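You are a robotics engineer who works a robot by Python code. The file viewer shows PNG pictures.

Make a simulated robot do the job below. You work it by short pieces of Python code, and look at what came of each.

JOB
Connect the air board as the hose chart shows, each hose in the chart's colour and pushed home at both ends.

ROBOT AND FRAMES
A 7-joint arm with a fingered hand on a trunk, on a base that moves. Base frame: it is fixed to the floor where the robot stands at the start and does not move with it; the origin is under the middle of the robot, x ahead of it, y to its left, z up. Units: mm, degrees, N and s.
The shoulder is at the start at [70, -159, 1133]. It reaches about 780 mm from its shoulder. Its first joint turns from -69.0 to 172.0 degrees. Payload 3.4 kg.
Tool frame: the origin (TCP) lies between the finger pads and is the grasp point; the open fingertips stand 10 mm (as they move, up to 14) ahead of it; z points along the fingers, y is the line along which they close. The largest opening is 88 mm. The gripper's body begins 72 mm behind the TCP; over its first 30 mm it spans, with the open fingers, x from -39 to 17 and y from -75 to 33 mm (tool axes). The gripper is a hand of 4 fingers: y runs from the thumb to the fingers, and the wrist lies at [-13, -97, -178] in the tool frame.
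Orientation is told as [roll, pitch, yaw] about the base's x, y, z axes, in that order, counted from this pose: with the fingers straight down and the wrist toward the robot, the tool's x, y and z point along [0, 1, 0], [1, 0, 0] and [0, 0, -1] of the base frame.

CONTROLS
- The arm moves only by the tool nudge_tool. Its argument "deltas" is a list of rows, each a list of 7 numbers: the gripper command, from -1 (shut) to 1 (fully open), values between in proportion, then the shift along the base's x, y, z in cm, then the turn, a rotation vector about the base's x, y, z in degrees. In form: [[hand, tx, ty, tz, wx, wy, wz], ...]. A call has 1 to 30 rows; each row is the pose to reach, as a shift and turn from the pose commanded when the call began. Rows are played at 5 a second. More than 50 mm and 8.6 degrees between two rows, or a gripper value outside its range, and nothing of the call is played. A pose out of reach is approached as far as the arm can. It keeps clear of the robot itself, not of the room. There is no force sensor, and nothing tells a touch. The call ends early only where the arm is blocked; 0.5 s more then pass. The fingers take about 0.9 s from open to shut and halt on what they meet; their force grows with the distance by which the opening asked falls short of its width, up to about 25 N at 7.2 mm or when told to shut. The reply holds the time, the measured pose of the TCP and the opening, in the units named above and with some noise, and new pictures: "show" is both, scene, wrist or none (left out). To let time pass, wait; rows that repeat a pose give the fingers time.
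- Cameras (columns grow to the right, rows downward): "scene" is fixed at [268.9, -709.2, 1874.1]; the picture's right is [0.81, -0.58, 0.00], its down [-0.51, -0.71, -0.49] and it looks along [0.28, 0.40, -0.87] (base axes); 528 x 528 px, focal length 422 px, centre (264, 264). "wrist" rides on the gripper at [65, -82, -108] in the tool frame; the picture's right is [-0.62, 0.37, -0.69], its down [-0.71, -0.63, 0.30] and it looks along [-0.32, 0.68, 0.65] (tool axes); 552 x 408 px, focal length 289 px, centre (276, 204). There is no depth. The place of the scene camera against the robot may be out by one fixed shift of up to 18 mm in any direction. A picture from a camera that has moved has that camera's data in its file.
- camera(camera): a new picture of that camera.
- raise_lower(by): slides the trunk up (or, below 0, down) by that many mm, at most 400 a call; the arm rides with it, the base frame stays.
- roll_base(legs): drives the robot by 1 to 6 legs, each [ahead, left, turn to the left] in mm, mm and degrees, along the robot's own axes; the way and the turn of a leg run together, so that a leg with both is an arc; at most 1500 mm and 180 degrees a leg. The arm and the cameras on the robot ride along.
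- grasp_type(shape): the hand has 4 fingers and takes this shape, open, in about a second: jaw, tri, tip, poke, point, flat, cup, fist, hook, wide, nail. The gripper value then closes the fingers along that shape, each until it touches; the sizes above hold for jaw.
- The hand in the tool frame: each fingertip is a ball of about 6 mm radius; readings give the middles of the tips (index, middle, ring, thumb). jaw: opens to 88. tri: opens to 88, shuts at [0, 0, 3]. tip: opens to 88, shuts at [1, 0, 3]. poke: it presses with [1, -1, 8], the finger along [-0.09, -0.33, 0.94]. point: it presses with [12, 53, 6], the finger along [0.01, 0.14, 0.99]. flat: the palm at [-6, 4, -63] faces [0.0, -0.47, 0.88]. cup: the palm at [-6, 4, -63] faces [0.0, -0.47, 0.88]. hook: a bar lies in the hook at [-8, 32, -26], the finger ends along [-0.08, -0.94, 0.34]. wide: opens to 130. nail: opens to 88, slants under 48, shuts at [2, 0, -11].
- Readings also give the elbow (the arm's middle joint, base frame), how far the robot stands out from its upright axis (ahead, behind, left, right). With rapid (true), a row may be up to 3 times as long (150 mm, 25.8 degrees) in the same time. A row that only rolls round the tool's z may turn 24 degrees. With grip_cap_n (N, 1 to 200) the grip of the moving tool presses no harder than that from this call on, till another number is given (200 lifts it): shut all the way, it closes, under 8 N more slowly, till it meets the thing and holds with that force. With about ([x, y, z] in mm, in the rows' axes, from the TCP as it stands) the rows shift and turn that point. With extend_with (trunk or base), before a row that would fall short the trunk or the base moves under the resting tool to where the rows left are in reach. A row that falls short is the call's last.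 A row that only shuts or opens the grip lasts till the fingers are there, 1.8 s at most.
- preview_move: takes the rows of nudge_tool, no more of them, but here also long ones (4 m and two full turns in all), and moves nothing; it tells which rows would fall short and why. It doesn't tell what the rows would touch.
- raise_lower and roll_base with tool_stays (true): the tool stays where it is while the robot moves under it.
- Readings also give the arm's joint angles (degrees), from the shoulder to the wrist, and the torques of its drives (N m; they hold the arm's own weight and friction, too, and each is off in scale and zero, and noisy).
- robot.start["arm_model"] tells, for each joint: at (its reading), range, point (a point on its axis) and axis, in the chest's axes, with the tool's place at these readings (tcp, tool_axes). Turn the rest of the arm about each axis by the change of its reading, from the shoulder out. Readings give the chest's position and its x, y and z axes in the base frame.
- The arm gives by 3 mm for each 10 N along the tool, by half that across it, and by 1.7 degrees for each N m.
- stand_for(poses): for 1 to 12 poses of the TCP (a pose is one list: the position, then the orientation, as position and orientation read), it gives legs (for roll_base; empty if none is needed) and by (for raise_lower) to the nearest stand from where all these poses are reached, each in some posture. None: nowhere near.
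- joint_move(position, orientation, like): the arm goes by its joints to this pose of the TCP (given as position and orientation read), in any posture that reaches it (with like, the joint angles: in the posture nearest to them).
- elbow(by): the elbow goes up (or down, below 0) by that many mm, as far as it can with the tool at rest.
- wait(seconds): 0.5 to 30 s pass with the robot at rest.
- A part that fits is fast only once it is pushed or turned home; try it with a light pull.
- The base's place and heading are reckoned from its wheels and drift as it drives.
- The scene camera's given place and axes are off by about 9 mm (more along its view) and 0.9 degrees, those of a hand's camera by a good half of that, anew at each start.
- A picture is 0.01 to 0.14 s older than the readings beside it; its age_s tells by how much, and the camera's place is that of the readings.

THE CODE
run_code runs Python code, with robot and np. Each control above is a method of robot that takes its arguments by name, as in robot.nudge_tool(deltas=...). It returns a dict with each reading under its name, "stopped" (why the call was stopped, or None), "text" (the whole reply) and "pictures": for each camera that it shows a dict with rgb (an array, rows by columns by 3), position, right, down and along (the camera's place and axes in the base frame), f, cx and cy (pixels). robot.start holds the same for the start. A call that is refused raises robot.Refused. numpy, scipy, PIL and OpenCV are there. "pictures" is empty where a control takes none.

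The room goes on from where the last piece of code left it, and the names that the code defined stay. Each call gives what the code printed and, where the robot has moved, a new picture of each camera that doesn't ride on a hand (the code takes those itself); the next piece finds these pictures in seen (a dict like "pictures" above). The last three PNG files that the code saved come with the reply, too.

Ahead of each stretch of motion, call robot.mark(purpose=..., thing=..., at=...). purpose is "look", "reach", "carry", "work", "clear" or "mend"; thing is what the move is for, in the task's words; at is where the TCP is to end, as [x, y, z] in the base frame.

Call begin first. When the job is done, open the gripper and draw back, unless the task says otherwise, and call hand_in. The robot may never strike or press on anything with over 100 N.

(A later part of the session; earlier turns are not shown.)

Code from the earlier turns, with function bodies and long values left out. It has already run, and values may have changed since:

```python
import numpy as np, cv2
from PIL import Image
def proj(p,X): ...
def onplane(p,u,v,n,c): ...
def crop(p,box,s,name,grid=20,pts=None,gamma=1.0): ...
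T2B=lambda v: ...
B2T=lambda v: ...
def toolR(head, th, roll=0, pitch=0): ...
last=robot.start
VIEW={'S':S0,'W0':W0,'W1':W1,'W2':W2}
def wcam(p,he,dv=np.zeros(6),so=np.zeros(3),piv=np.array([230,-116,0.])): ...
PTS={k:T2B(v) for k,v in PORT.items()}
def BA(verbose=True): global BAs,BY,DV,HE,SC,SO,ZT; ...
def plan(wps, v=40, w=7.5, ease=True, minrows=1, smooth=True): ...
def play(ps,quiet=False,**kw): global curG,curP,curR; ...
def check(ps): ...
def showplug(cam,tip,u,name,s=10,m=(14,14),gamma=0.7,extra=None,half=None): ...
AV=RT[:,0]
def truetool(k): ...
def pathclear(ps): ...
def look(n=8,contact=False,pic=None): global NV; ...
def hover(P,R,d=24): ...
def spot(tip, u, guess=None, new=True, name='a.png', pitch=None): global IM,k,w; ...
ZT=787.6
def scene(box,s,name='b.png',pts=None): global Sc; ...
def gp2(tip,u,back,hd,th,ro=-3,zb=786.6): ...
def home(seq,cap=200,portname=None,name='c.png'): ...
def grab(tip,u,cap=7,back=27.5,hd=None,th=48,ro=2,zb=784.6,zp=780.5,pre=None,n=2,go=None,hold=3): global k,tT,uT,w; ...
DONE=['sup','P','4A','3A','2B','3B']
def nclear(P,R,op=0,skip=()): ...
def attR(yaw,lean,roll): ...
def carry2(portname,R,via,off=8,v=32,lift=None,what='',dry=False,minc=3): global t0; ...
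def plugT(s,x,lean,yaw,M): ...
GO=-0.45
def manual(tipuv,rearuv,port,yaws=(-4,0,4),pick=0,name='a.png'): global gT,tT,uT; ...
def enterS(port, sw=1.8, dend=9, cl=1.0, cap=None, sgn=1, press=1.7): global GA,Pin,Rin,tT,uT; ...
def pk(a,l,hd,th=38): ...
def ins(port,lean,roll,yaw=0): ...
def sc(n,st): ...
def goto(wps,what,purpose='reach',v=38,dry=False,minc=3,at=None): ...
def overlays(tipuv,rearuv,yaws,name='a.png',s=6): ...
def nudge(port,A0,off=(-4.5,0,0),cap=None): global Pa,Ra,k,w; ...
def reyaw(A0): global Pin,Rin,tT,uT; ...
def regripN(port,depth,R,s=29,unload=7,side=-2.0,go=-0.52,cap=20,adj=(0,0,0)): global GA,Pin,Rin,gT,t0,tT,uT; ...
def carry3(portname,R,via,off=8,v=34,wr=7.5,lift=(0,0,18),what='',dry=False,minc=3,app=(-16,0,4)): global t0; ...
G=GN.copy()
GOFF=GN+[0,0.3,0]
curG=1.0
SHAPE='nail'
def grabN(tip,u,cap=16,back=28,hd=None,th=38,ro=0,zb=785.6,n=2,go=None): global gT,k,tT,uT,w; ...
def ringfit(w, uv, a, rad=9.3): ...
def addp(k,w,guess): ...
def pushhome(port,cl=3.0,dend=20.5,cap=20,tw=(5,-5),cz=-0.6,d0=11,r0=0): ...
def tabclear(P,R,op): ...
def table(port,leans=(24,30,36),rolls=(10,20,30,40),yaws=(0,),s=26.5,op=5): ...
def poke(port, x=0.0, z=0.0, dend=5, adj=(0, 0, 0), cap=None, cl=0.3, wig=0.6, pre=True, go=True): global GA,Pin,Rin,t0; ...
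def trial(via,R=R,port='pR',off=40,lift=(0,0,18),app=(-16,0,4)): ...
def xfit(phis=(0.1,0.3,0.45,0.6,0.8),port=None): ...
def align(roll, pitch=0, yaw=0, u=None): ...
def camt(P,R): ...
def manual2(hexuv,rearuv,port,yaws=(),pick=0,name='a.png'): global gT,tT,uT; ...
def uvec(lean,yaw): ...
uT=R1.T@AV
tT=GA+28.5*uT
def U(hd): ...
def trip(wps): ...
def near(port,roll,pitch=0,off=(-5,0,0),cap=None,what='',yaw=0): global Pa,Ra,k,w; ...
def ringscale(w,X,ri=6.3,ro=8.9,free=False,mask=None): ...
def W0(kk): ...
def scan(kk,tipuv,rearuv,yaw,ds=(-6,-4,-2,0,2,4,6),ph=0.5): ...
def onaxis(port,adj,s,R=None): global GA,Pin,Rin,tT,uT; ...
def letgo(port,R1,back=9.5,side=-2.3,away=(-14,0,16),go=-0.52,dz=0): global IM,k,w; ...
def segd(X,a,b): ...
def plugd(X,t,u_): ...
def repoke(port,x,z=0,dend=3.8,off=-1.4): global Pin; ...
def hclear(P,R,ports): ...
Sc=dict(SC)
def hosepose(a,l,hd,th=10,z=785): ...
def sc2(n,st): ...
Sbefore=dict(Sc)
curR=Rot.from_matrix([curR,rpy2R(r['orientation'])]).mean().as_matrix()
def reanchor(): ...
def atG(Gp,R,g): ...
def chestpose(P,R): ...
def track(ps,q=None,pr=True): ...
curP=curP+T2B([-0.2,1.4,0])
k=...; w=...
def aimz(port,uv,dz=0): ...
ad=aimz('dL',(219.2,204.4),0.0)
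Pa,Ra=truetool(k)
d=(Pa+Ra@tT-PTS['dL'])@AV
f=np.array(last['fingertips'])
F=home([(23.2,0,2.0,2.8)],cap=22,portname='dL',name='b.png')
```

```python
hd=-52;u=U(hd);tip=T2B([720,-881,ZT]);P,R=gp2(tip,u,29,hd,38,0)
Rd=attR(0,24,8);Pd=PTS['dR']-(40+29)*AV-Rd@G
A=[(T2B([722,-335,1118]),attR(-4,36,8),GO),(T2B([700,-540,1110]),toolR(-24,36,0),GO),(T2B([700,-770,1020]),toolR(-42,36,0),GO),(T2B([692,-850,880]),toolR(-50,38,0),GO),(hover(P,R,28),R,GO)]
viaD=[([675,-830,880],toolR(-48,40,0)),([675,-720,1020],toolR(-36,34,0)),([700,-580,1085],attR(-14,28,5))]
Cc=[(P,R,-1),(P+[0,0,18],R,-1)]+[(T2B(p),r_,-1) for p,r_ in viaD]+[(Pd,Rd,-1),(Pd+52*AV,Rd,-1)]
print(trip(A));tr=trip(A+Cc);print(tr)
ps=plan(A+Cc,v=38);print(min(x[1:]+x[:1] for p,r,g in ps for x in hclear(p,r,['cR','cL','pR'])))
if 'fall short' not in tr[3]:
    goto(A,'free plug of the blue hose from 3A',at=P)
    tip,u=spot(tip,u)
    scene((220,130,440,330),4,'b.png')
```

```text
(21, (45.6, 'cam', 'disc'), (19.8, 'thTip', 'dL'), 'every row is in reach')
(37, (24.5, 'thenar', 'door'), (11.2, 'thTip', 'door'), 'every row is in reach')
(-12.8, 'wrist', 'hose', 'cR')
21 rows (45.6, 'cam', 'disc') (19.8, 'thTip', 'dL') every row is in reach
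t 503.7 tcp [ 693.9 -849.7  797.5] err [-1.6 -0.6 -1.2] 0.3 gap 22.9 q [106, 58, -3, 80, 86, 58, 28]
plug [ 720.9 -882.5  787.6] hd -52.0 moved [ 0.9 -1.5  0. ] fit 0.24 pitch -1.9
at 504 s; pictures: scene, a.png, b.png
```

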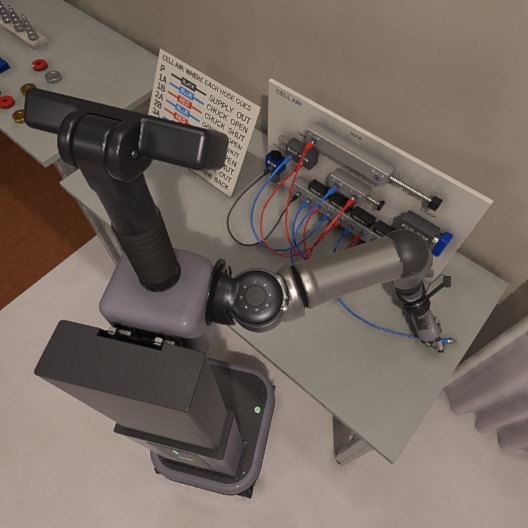

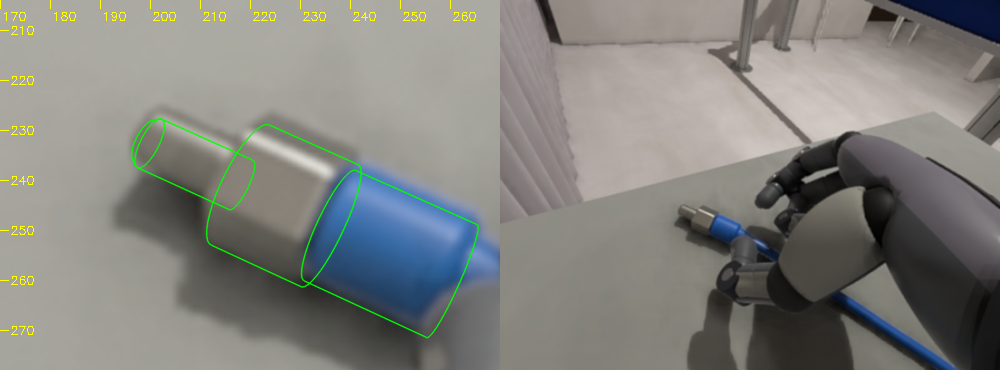

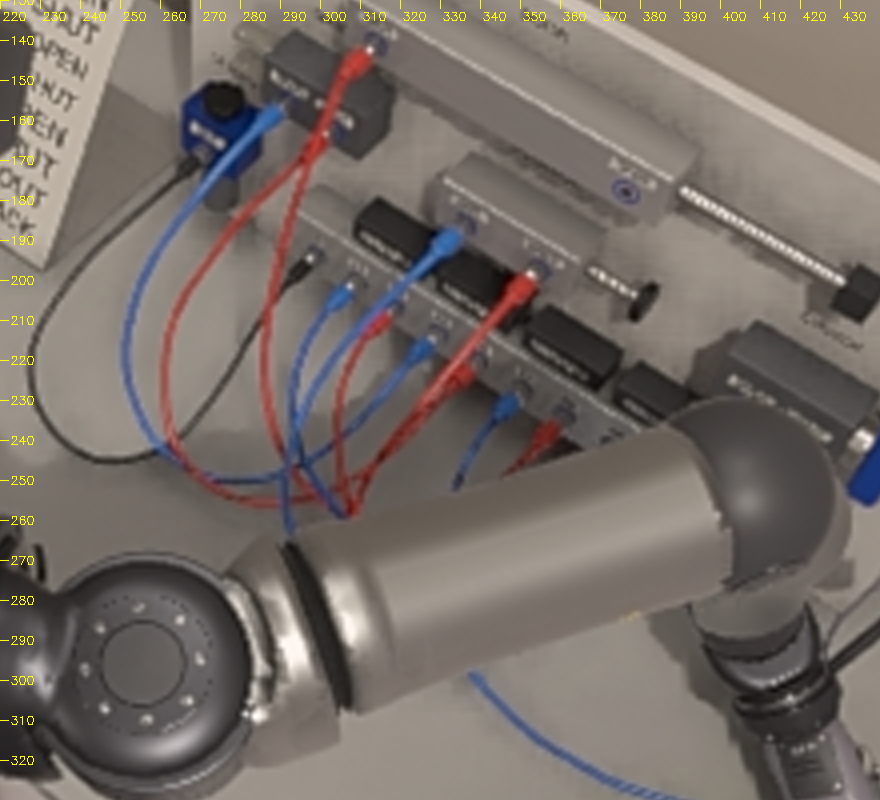

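```python
print('approach',min(hclear(p,r,['cR'])[0][1:] for p,r,g in ps[:21]))
viaD=[([692,-872,880],toolR(-46,36,0)),([680,-810,985],toolR(-38,32,0)),([690,-680,1060],toolR(-26,30,2)),([705,-560,1085],attR(-10,27,6))]
if grabN(tip,u,cap=18,back=28.5,zb=786.2):
    ps=carry3('dR',Rd,viaD,off=40,dry=True,app=(-10,-12,4));print(min(x[1:]+x[:1] for p,r,g in ps for x in hclear(p,r,['cR','cL','pR'])))
    carry3('dR',Rd,viaD,off=40,what='free plug of the blue hose from 3A',app=(-10,-12,4))
    k,w=look(10);k40=k;Image.fromarray(cv2.resize(w['rgb'],None,fx=1.8,fy=1.8,interpolation=cv2.INTER_CUBIC)).save('c.png')
    Pa,Ra=truetool(k);showplug(w,Pa+Ra@tT,Ra@uT,'a.png',s=9,half=(56,48),gamma=0.6)
    print({p:proj(w,PTS[p]).round(1) for p in ('dL','dR')},last['fingertips'],B2T(last['elbow']))
    scene((220,130,460,330),4,'b.png')
```

```text
approach (-7.2, 'wrist', 'hose')
defl [-0.8  0.2  1.4] [  3.5  10.  -10. ] [  1.7 -10.2 -11.5]
18 rows (44.4, 'wrist', 'disc') (64.2, 'thTip', 'door') every row is in reach
(7.9, 'wrist', 'hose', 'cR')
18 rows (44.4, 'wrist', 'disc') (64.2, 'thTip', 'door') every row is in reach
t 510.4 tcp [ 726.2 -499.8 1069.4] err [ 0.1  1.1 -1. ] 0.6 gap 0.0 q [162, 11, -4, 119, 118, 52, -16]
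LOST
{'dL': array([-967.9, 1268.1]), 'dR': array([162.2, 165.7])} [[4.3, 3.8, -9.8], [-7.4, -2.0, -49.1], [-21.2, -3.1, -55.2], [0.1, -3.6, -10.5]] [ 446.52057516 -531.26376308 1434.7       ]
at 511 s; pictures: scene, c.png, a.png, b.png
```

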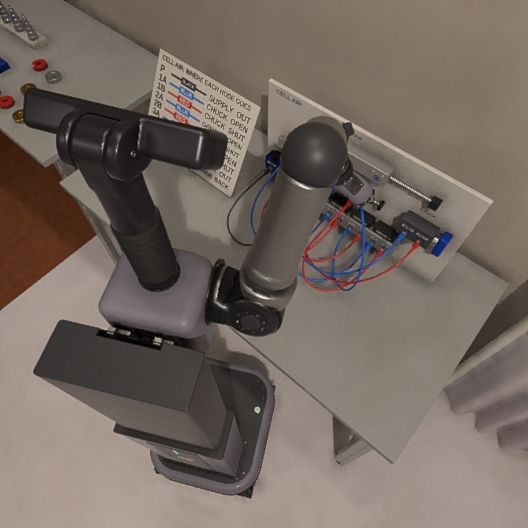

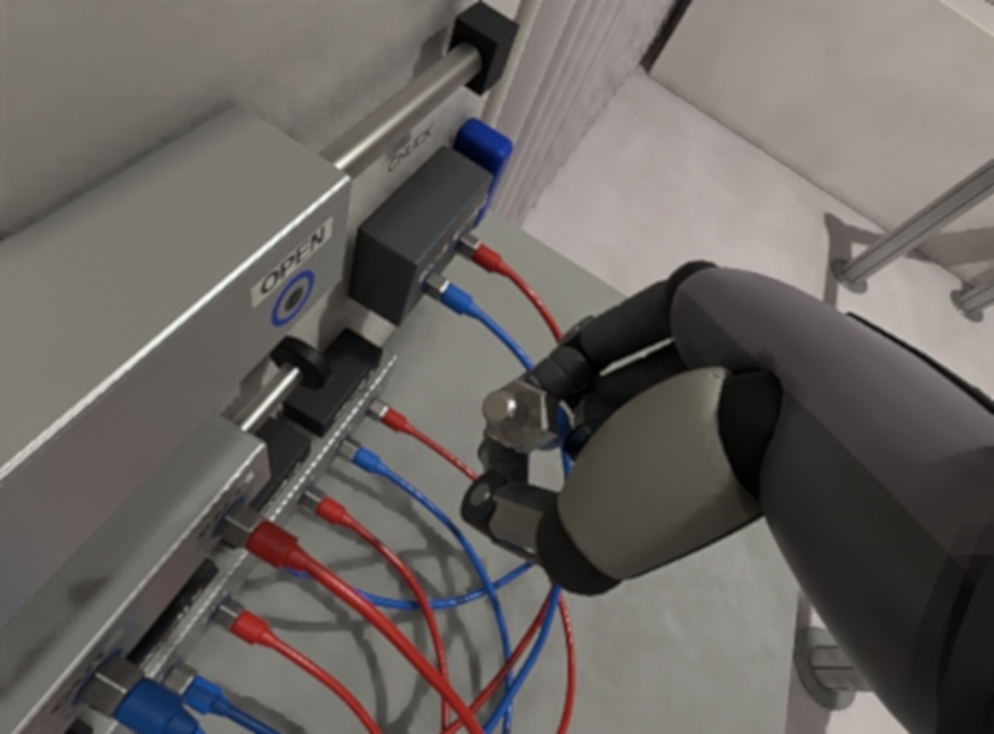

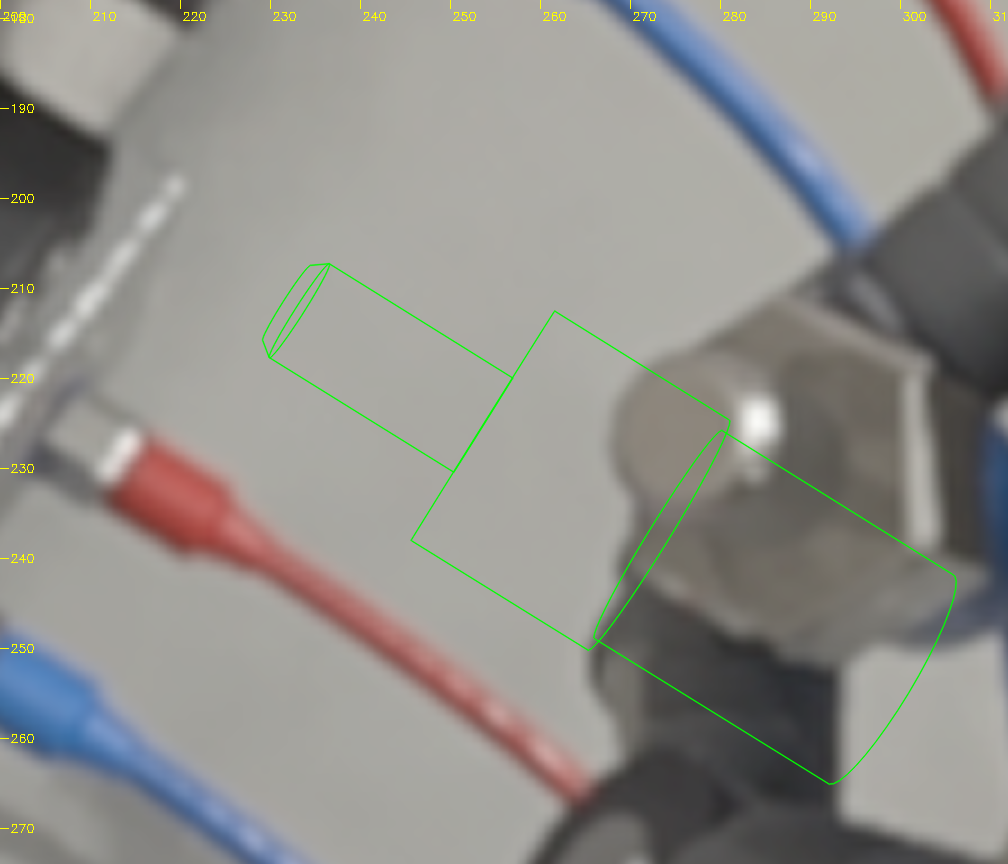

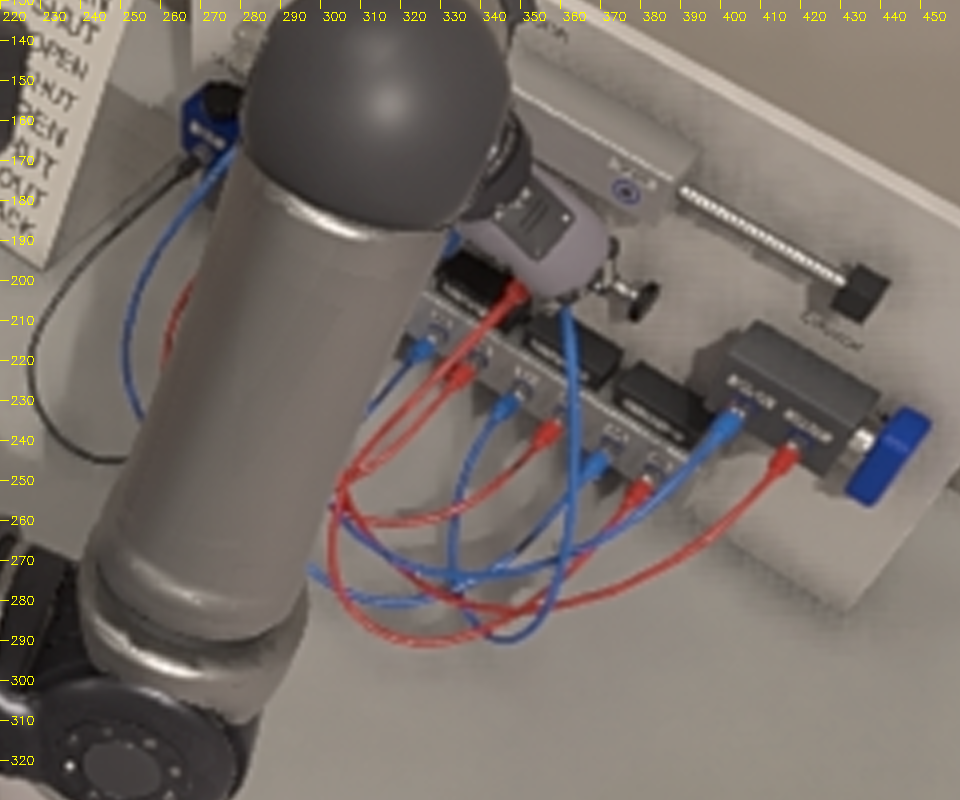

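```python
crop(w,(240,180,350,290),9,'a.png',grid=10,gamma=0.5)
addp(k,w,{'dR':(162.5,165.5)});reanchor();z_,e_,C_=ringscale(W0(k),PTS['dR']);print(z_,B2T(C_))
print(GOFF)
Pdn,Rdn=hosepose(640,-838,-58,34,789)
back=[(T2B([700,-600,1060]),attR(-16,27,4),-1),(T2B([665,-750,965]),toolR(-38,30,0),-1),(T2B([645,-828,850]),toolR(-54,33,0),-1),(Pdn,Rdn,-1)]
ps=plan(back,v=30);print(len(ps),pathclear(ps),min(x[1:]+x[:1] for p,r,g in ps for x in hclear(p,r,['cR','cL','pR'])),check(ps))
```

```text
dR [1.  0.3] 0.05; {'dR': [792.4, -502.8, 1081.1]} [ 0.21  0.14  0.05  0.   -0.01  0.01]
shift at cL [ 2.   8.8 -0.1] at dL [-1.9  8.8  0. ] yaw 15.38 [-4.6  4.3  1.  -3.8  1.1  0.6] [ 0.21  0.14  0.05  0.   -0.01  0.01]
[-0.56421032 -0.56209555  1.01743811  1.3831106 ] [ 792.375395   -503.33374249 1080.53951369]
[  1.4   0.3 -11.6]
18 (56.4, 'cam', 'disc') (-10.0, 'wrist', 'hose', 'cR') every row is in reach
at 511 s; pictures: scene, a.png
```

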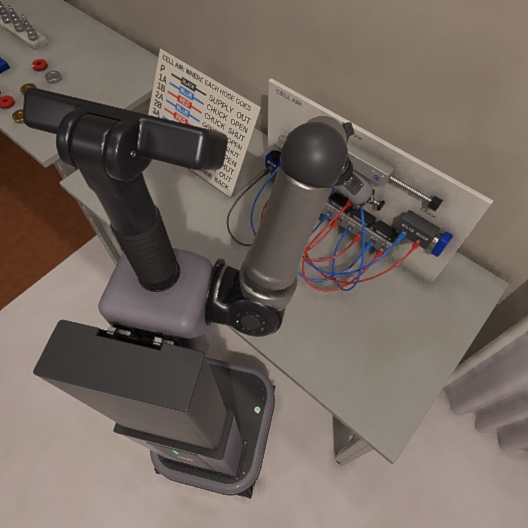

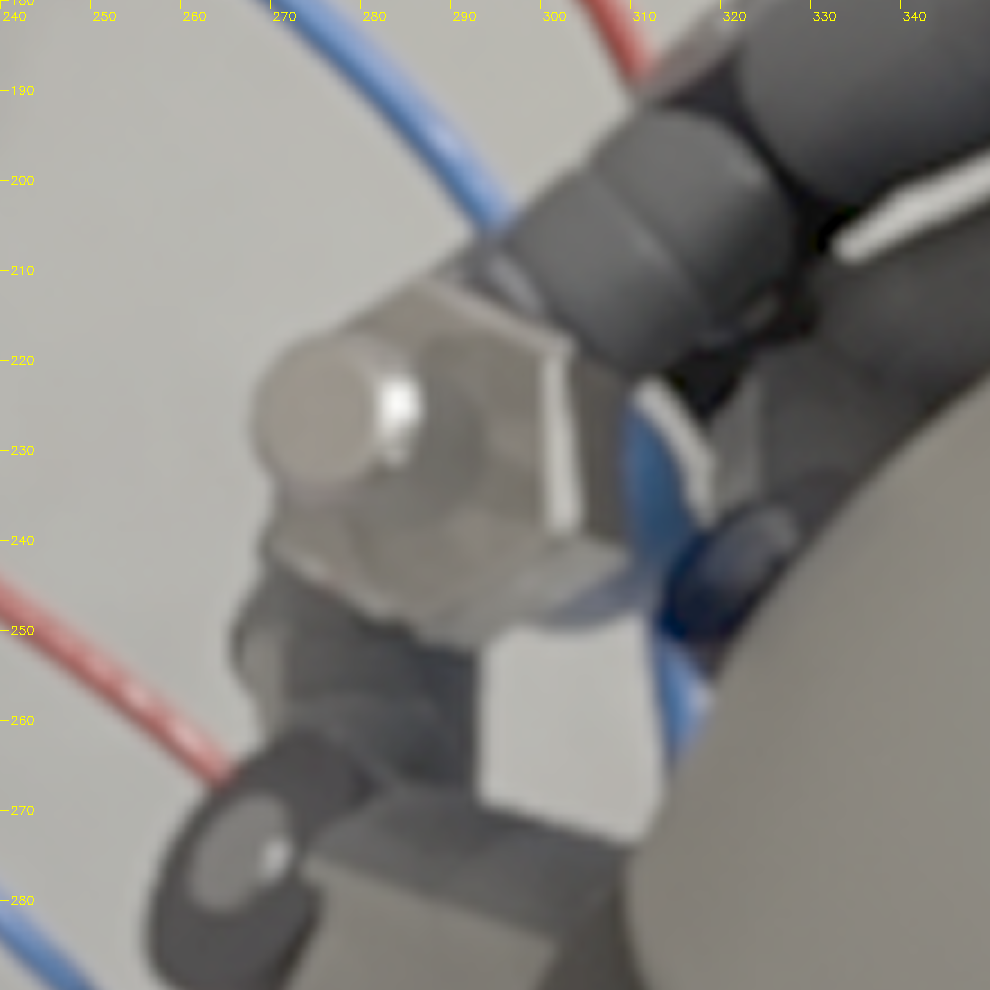

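```python
Pdn,Rdn=hosepose(632,-850,-50,26,800)
back=[(T2B([695,-610,1058]),attR(-16,26,3),-1),(T2B([655,-770,965]),toolR(-34,26,0),-1),(T2B([634,-845,850]),toolR(-47,26,0),-1),(Pdn,Rdn,-1)]
ps=plan(back,v=30);tx=check(ps);print(len(ps),pathclear(ps),min(x[1:]+x[:1] for p,r,g in ps for x in hclear(p,r,['cR','cL','pR'])),tx);assert 'fall short' not in tx
robot.mark(purpose='mend',thing='slipped plug of the blue hose from 3A, back onto the table',at=[float(x) for x in Pdn])
play(ps);print(last['fingertips'])
k,w=look(6);Image.fromarray(cv2.resize(w['rgb'],None,fx=1.8,fy=1.8,interpolation=cv2.INTER_CUBIC)).save('c.png')
scene((320,260,480,400),6,'b.png')
```

```text
18 (67.9, 'cam', 'disc') (22.3, 'wrist', 'hose', 'cR') every row is in reach
t 514.8 tcp [ 635.7 -853.7  790.7] err [ 1.2 -0.7  1.7] 0.6 gap 0.0 q [111, 49, -24, 90, 101, 37, 18]
[[4.3, 3.8, -9.8], [-7.4, -2.0, -49.1], [-21.2, -3.1, -55.2], [0.7, -3.9, -11.4]]
at 522 s; pictures: scene, c.png, b.png
```

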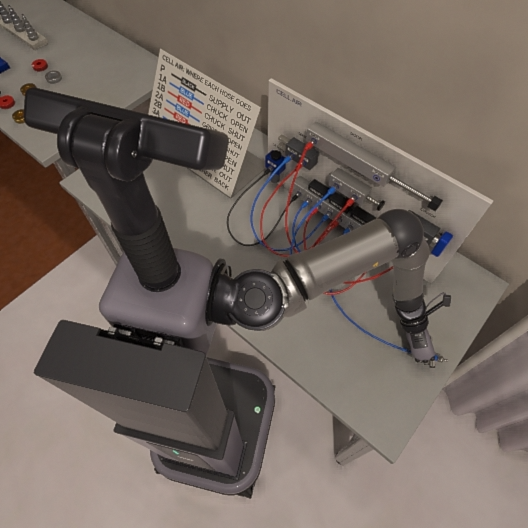

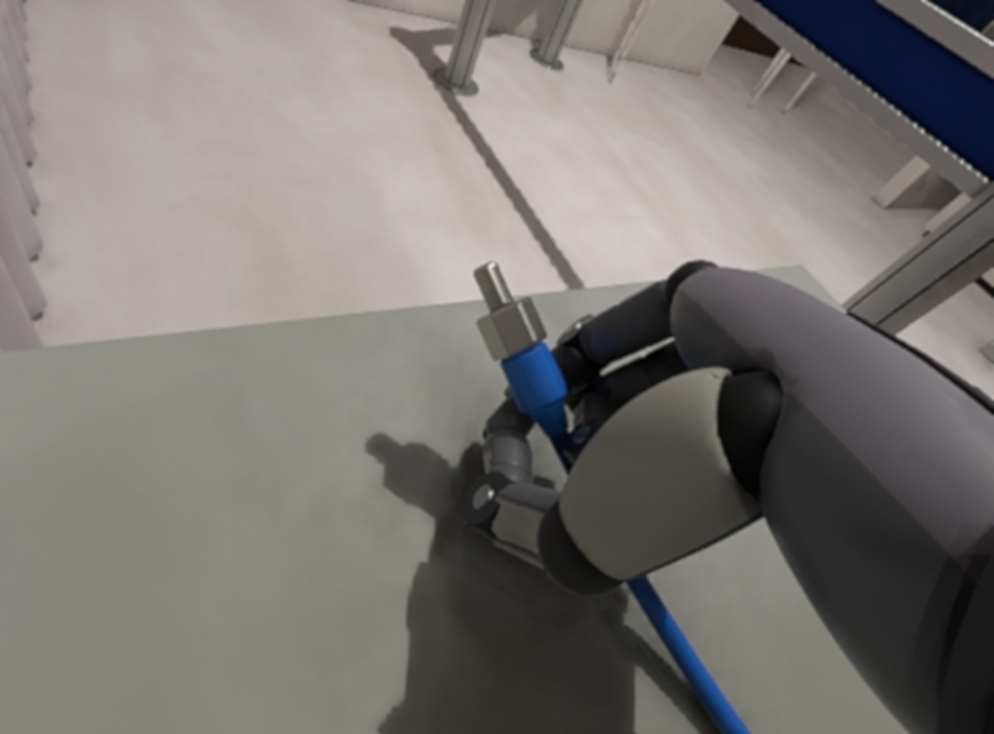

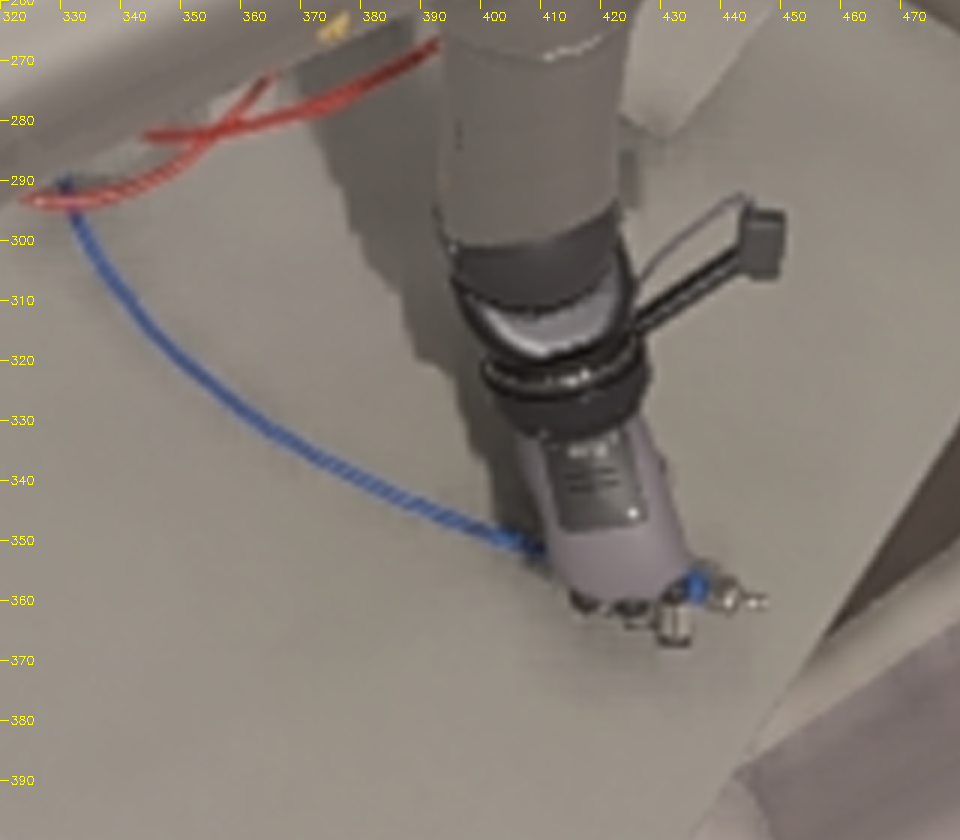

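```python
yv=curR[:,1]*[1,1,0];P0=curP.copy();R0=curR.copy()
ps=[(P0+[0,0,-7],R0,-1),(P0+[0,0,-11]+2*yv,R0,-0.75),(P0+[0,0,-11]+6*yv,R0,-0.45),(P0+[0,0,-11]+11*yv,R0,-0.15),(P0+[0,0,-11]+16*yv,R0,0.1),(P0+[0,0,-9]+18*yv,R0,0.1)]
play(ps);print(last['fingertips'])
k,w=look(6);Image.fromarray(cv2.resize(w['rgb'],None,fx=1.8,fy=1.8,interpolation=cv2.INTER_CUBIC)).save('c.png')
scene((380,310,480,400),8,'b.png')
```

```text
t 525.7 tcp [ 620.4 -863.5  781.1] err [-0.3  1.   1.1] 0.2 gap 48.8 q [106, 50, -23, 89, 100, 34, 20]
[[0.5, 33.5, -11.7], [-8.8, -2.8, -38.8], [-21.2, -4.5, -46.3], [-0.1, -30.5, -11.0]]
at 526 s; pictures: scene, c.png, b.png
```

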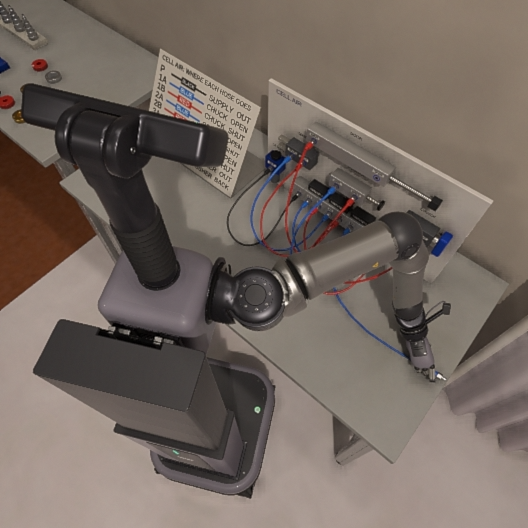

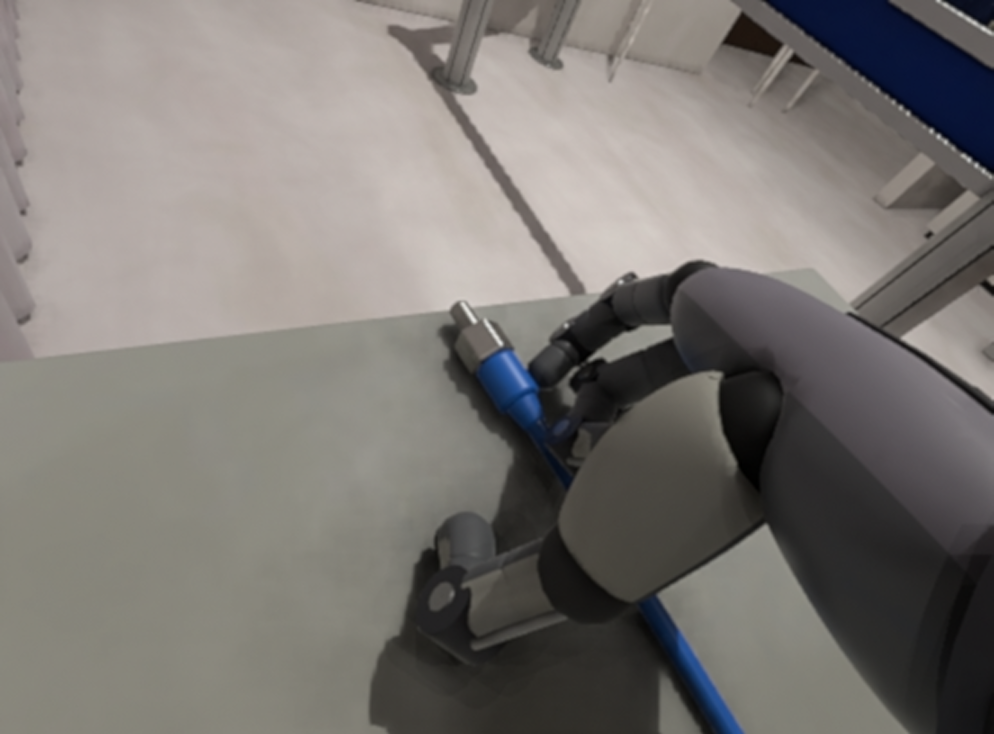

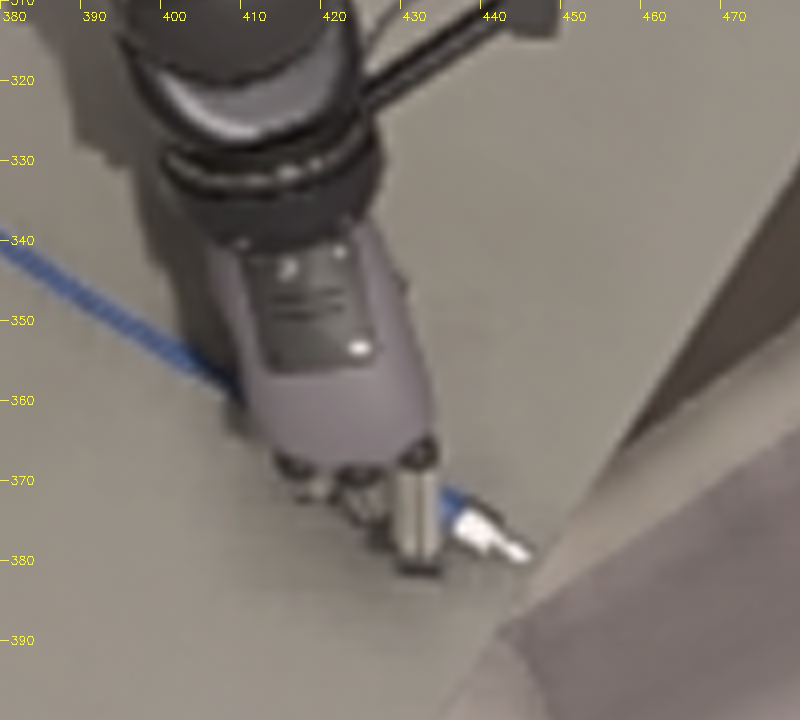

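```python
print(B2T(curP),curG,SHAPE,GOFF,G,GO,ZT)
tip,u=spot(tip,u,guess=[(255,171),(287,222)],new=False)
scene((380,300,500,420),7)
Image.fromarray(cv2.resize(Sc['rgb'],(1056,1056),interpolation=cv2.INTER_CUBIC)).save('c.png')
```

```text
[ 620.67101556 -864.50167098  779.96026946] 0.1 nail [  1.4   0.3 -11.6] [  1.4   0.  -11.6] -0.45 787.6
plug [ 609.1 -913.6  787.6] hd -84.0 moved [-111.8  -31.1    0. ] fit 0.17 pitch 2.4
at 526 s; pictures: a.png, b.png, c.png
```

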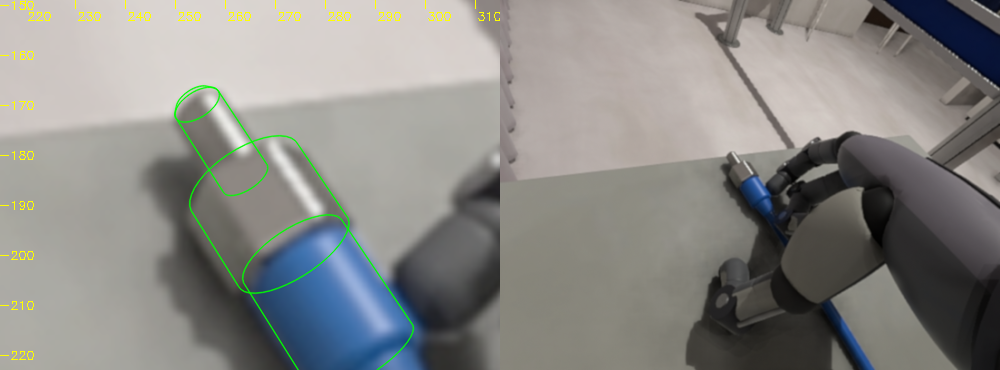

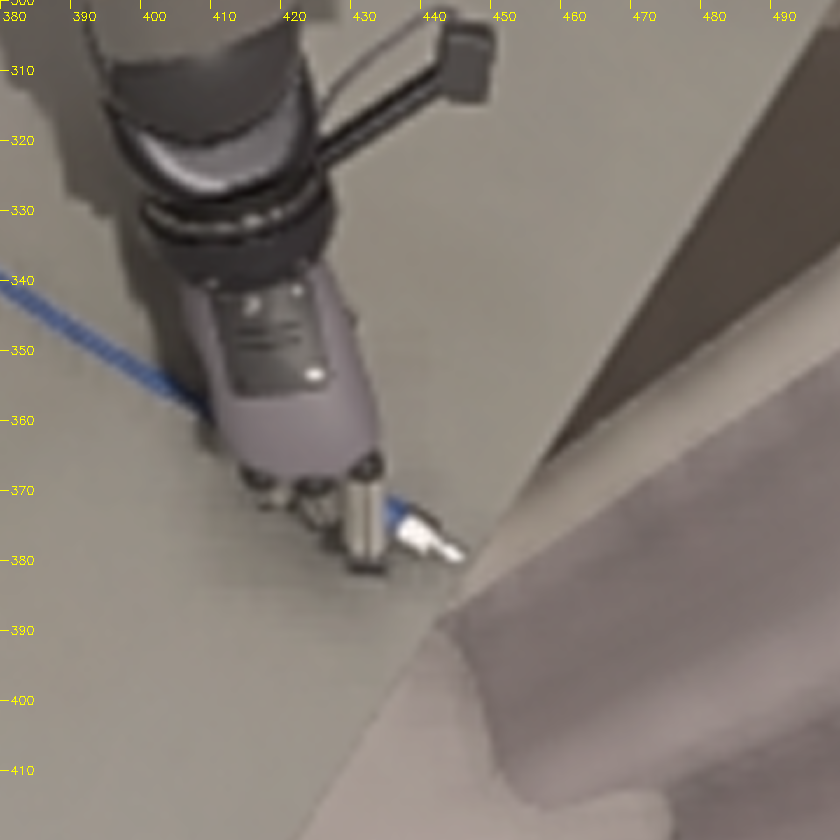

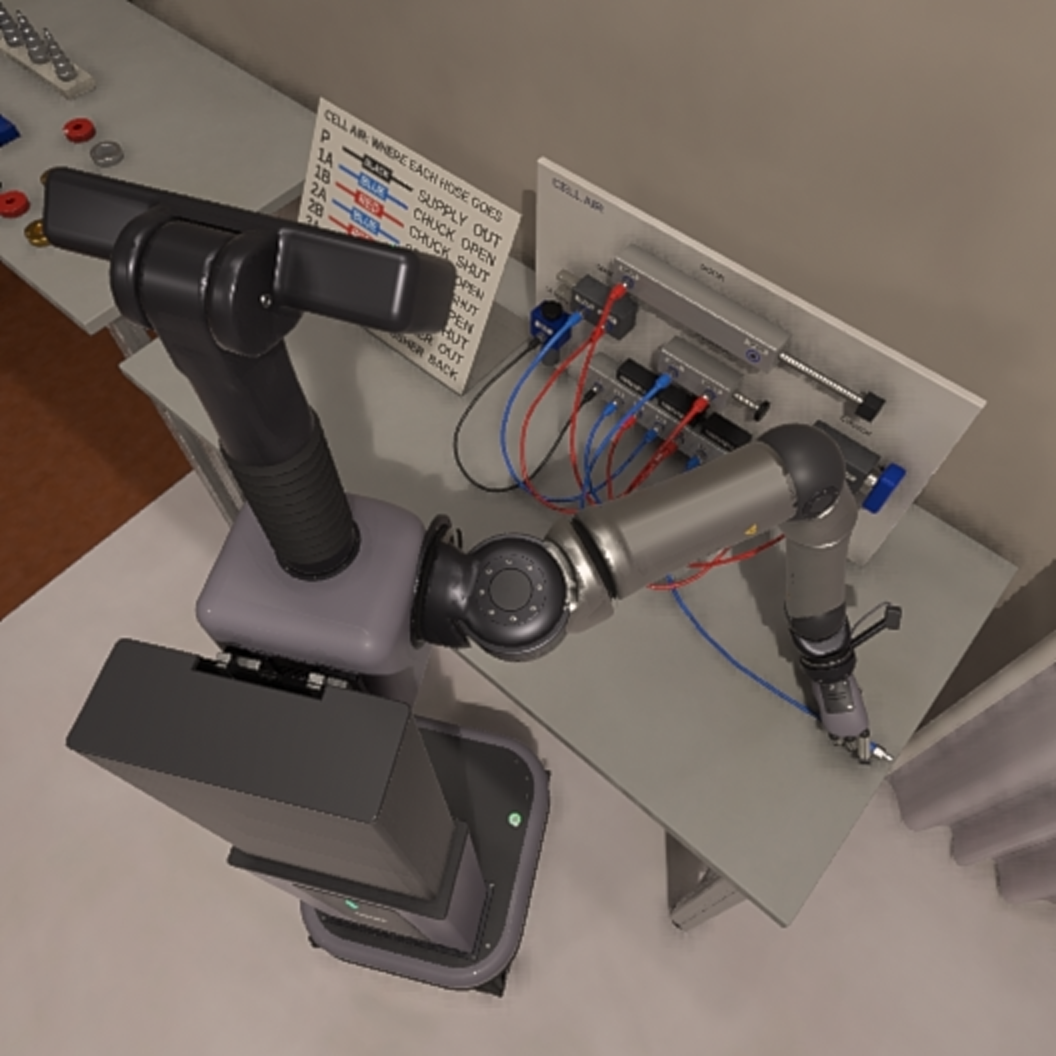

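```python
ks=list(VIEW.keys())[-14:]
for kk in ks:
    p=VIEW[kk];r=p.get('read',{})
    f=np.array(r.get('fingertips',np.zeros((4,3))))
    print(kk,r.get('clock'),B2T(r['position']).round(0) if 'position' in r else None,f[0],f[3])
ims=[]
for kk in ks[-9:]:
    im=VIEW[kk]['rgb'].copy();im=(255*(im/255.)**0.75).astype(np.uint8);cv2.putText(im,kk,(5,20),0,0.7,(255,255,0),2);ims.append(im)
Image.fromarray(np.vstack([np.hstack(ims[i:i+3]) for i in (0,3,6)])).save('a.png')
print({k_:B2T(v).round(1).tolist() for k_,v in PTS.items()})
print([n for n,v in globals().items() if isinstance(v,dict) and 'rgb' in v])
```

```text
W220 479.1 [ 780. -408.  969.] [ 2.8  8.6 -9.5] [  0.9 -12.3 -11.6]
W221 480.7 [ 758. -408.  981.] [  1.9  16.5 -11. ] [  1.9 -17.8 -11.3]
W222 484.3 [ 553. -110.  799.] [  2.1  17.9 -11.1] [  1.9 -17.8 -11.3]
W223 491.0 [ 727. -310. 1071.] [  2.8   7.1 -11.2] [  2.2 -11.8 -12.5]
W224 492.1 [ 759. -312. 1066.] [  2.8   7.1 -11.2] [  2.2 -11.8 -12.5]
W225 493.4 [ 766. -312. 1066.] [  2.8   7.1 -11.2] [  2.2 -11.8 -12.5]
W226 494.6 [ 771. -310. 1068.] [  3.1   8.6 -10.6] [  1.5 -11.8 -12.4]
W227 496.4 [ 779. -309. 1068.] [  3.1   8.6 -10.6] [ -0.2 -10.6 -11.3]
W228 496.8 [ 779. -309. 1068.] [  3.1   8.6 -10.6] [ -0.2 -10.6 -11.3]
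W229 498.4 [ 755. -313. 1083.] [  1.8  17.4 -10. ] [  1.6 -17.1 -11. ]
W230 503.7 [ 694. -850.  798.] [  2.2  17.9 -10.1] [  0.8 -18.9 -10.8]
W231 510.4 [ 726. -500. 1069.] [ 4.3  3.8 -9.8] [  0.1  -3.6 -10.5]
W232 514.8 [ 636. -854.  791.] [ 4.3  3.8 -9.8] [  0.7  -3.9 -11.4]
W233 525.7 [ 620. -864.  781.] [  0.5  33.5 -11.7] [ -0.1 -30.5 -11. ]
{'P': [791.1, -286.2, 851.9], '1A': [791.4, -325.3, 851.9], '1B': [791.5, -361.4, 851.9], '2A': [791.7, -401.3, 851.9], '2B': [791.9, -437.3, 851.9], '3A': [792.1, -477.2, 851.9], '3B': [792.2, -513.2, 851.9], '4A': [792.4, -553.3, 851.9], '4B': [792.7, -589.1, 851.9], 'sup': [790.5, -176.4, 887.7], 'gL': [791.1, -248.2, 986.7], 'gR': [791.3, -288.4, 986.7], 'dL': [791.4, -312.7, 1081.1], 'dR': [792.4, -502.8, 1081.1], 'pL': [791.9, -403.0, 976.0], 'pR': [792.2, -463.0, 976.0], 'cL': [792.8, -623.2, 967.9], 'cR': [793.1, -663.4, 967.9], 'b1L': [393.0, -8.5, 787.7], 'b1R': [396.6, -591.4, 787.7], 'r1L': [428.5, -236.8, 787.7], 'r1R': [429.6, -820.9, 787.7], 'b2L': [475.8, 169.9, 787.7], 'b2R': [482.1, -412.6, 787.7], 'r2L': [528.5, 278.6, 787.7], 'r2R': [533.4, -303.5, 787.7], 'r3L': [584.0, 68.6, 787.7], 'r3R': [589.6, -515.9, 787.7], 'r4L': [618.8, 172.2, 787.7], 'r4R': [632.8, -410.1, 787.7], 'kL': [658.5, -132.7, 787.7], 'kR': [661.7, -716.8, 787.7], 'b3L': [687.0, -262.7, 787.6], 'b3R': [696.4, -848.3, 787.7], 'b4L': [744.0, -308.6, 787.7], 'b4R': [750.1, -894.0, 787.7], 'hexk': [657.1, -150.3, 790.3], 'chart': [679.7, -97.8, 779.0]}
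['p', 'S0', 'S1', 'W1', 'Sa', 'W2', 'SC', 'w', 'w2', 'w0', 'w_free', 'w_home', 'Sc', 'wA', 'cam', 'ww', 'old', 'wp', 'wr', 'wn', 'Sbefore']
at 526 s; pictures: a.png
```

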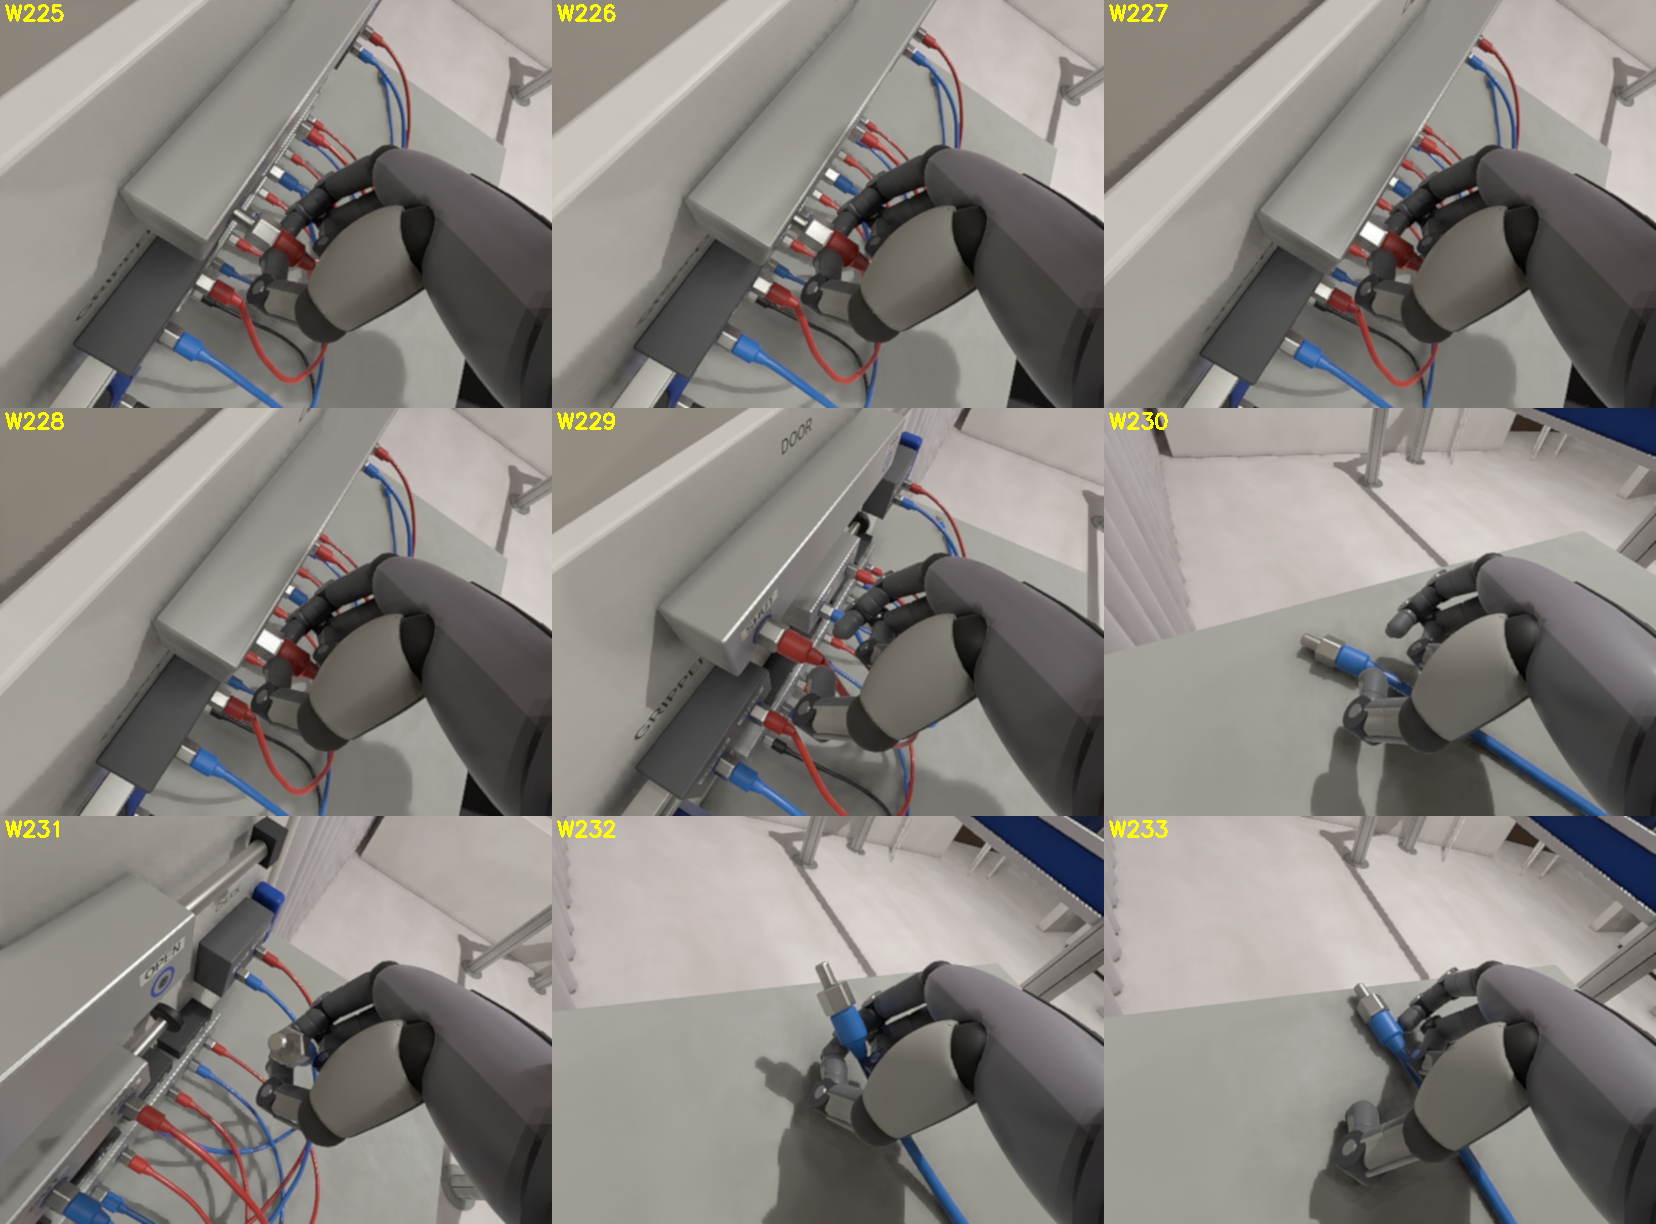

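```python
crop(VIEW['W231'],(0,120,300,408),4,'a.png',gamma=0.7,grid=20)
crop(Sbefore,(220,130,460,390),4.5,'b.png',gamma=0.8,grid=20)
crop(Sc,(220,130,460,390),4.5,'c.png',gamma=0.8,grid=20)
```

```text
at 526 s; pictures: a.png, b.png, c.png
```

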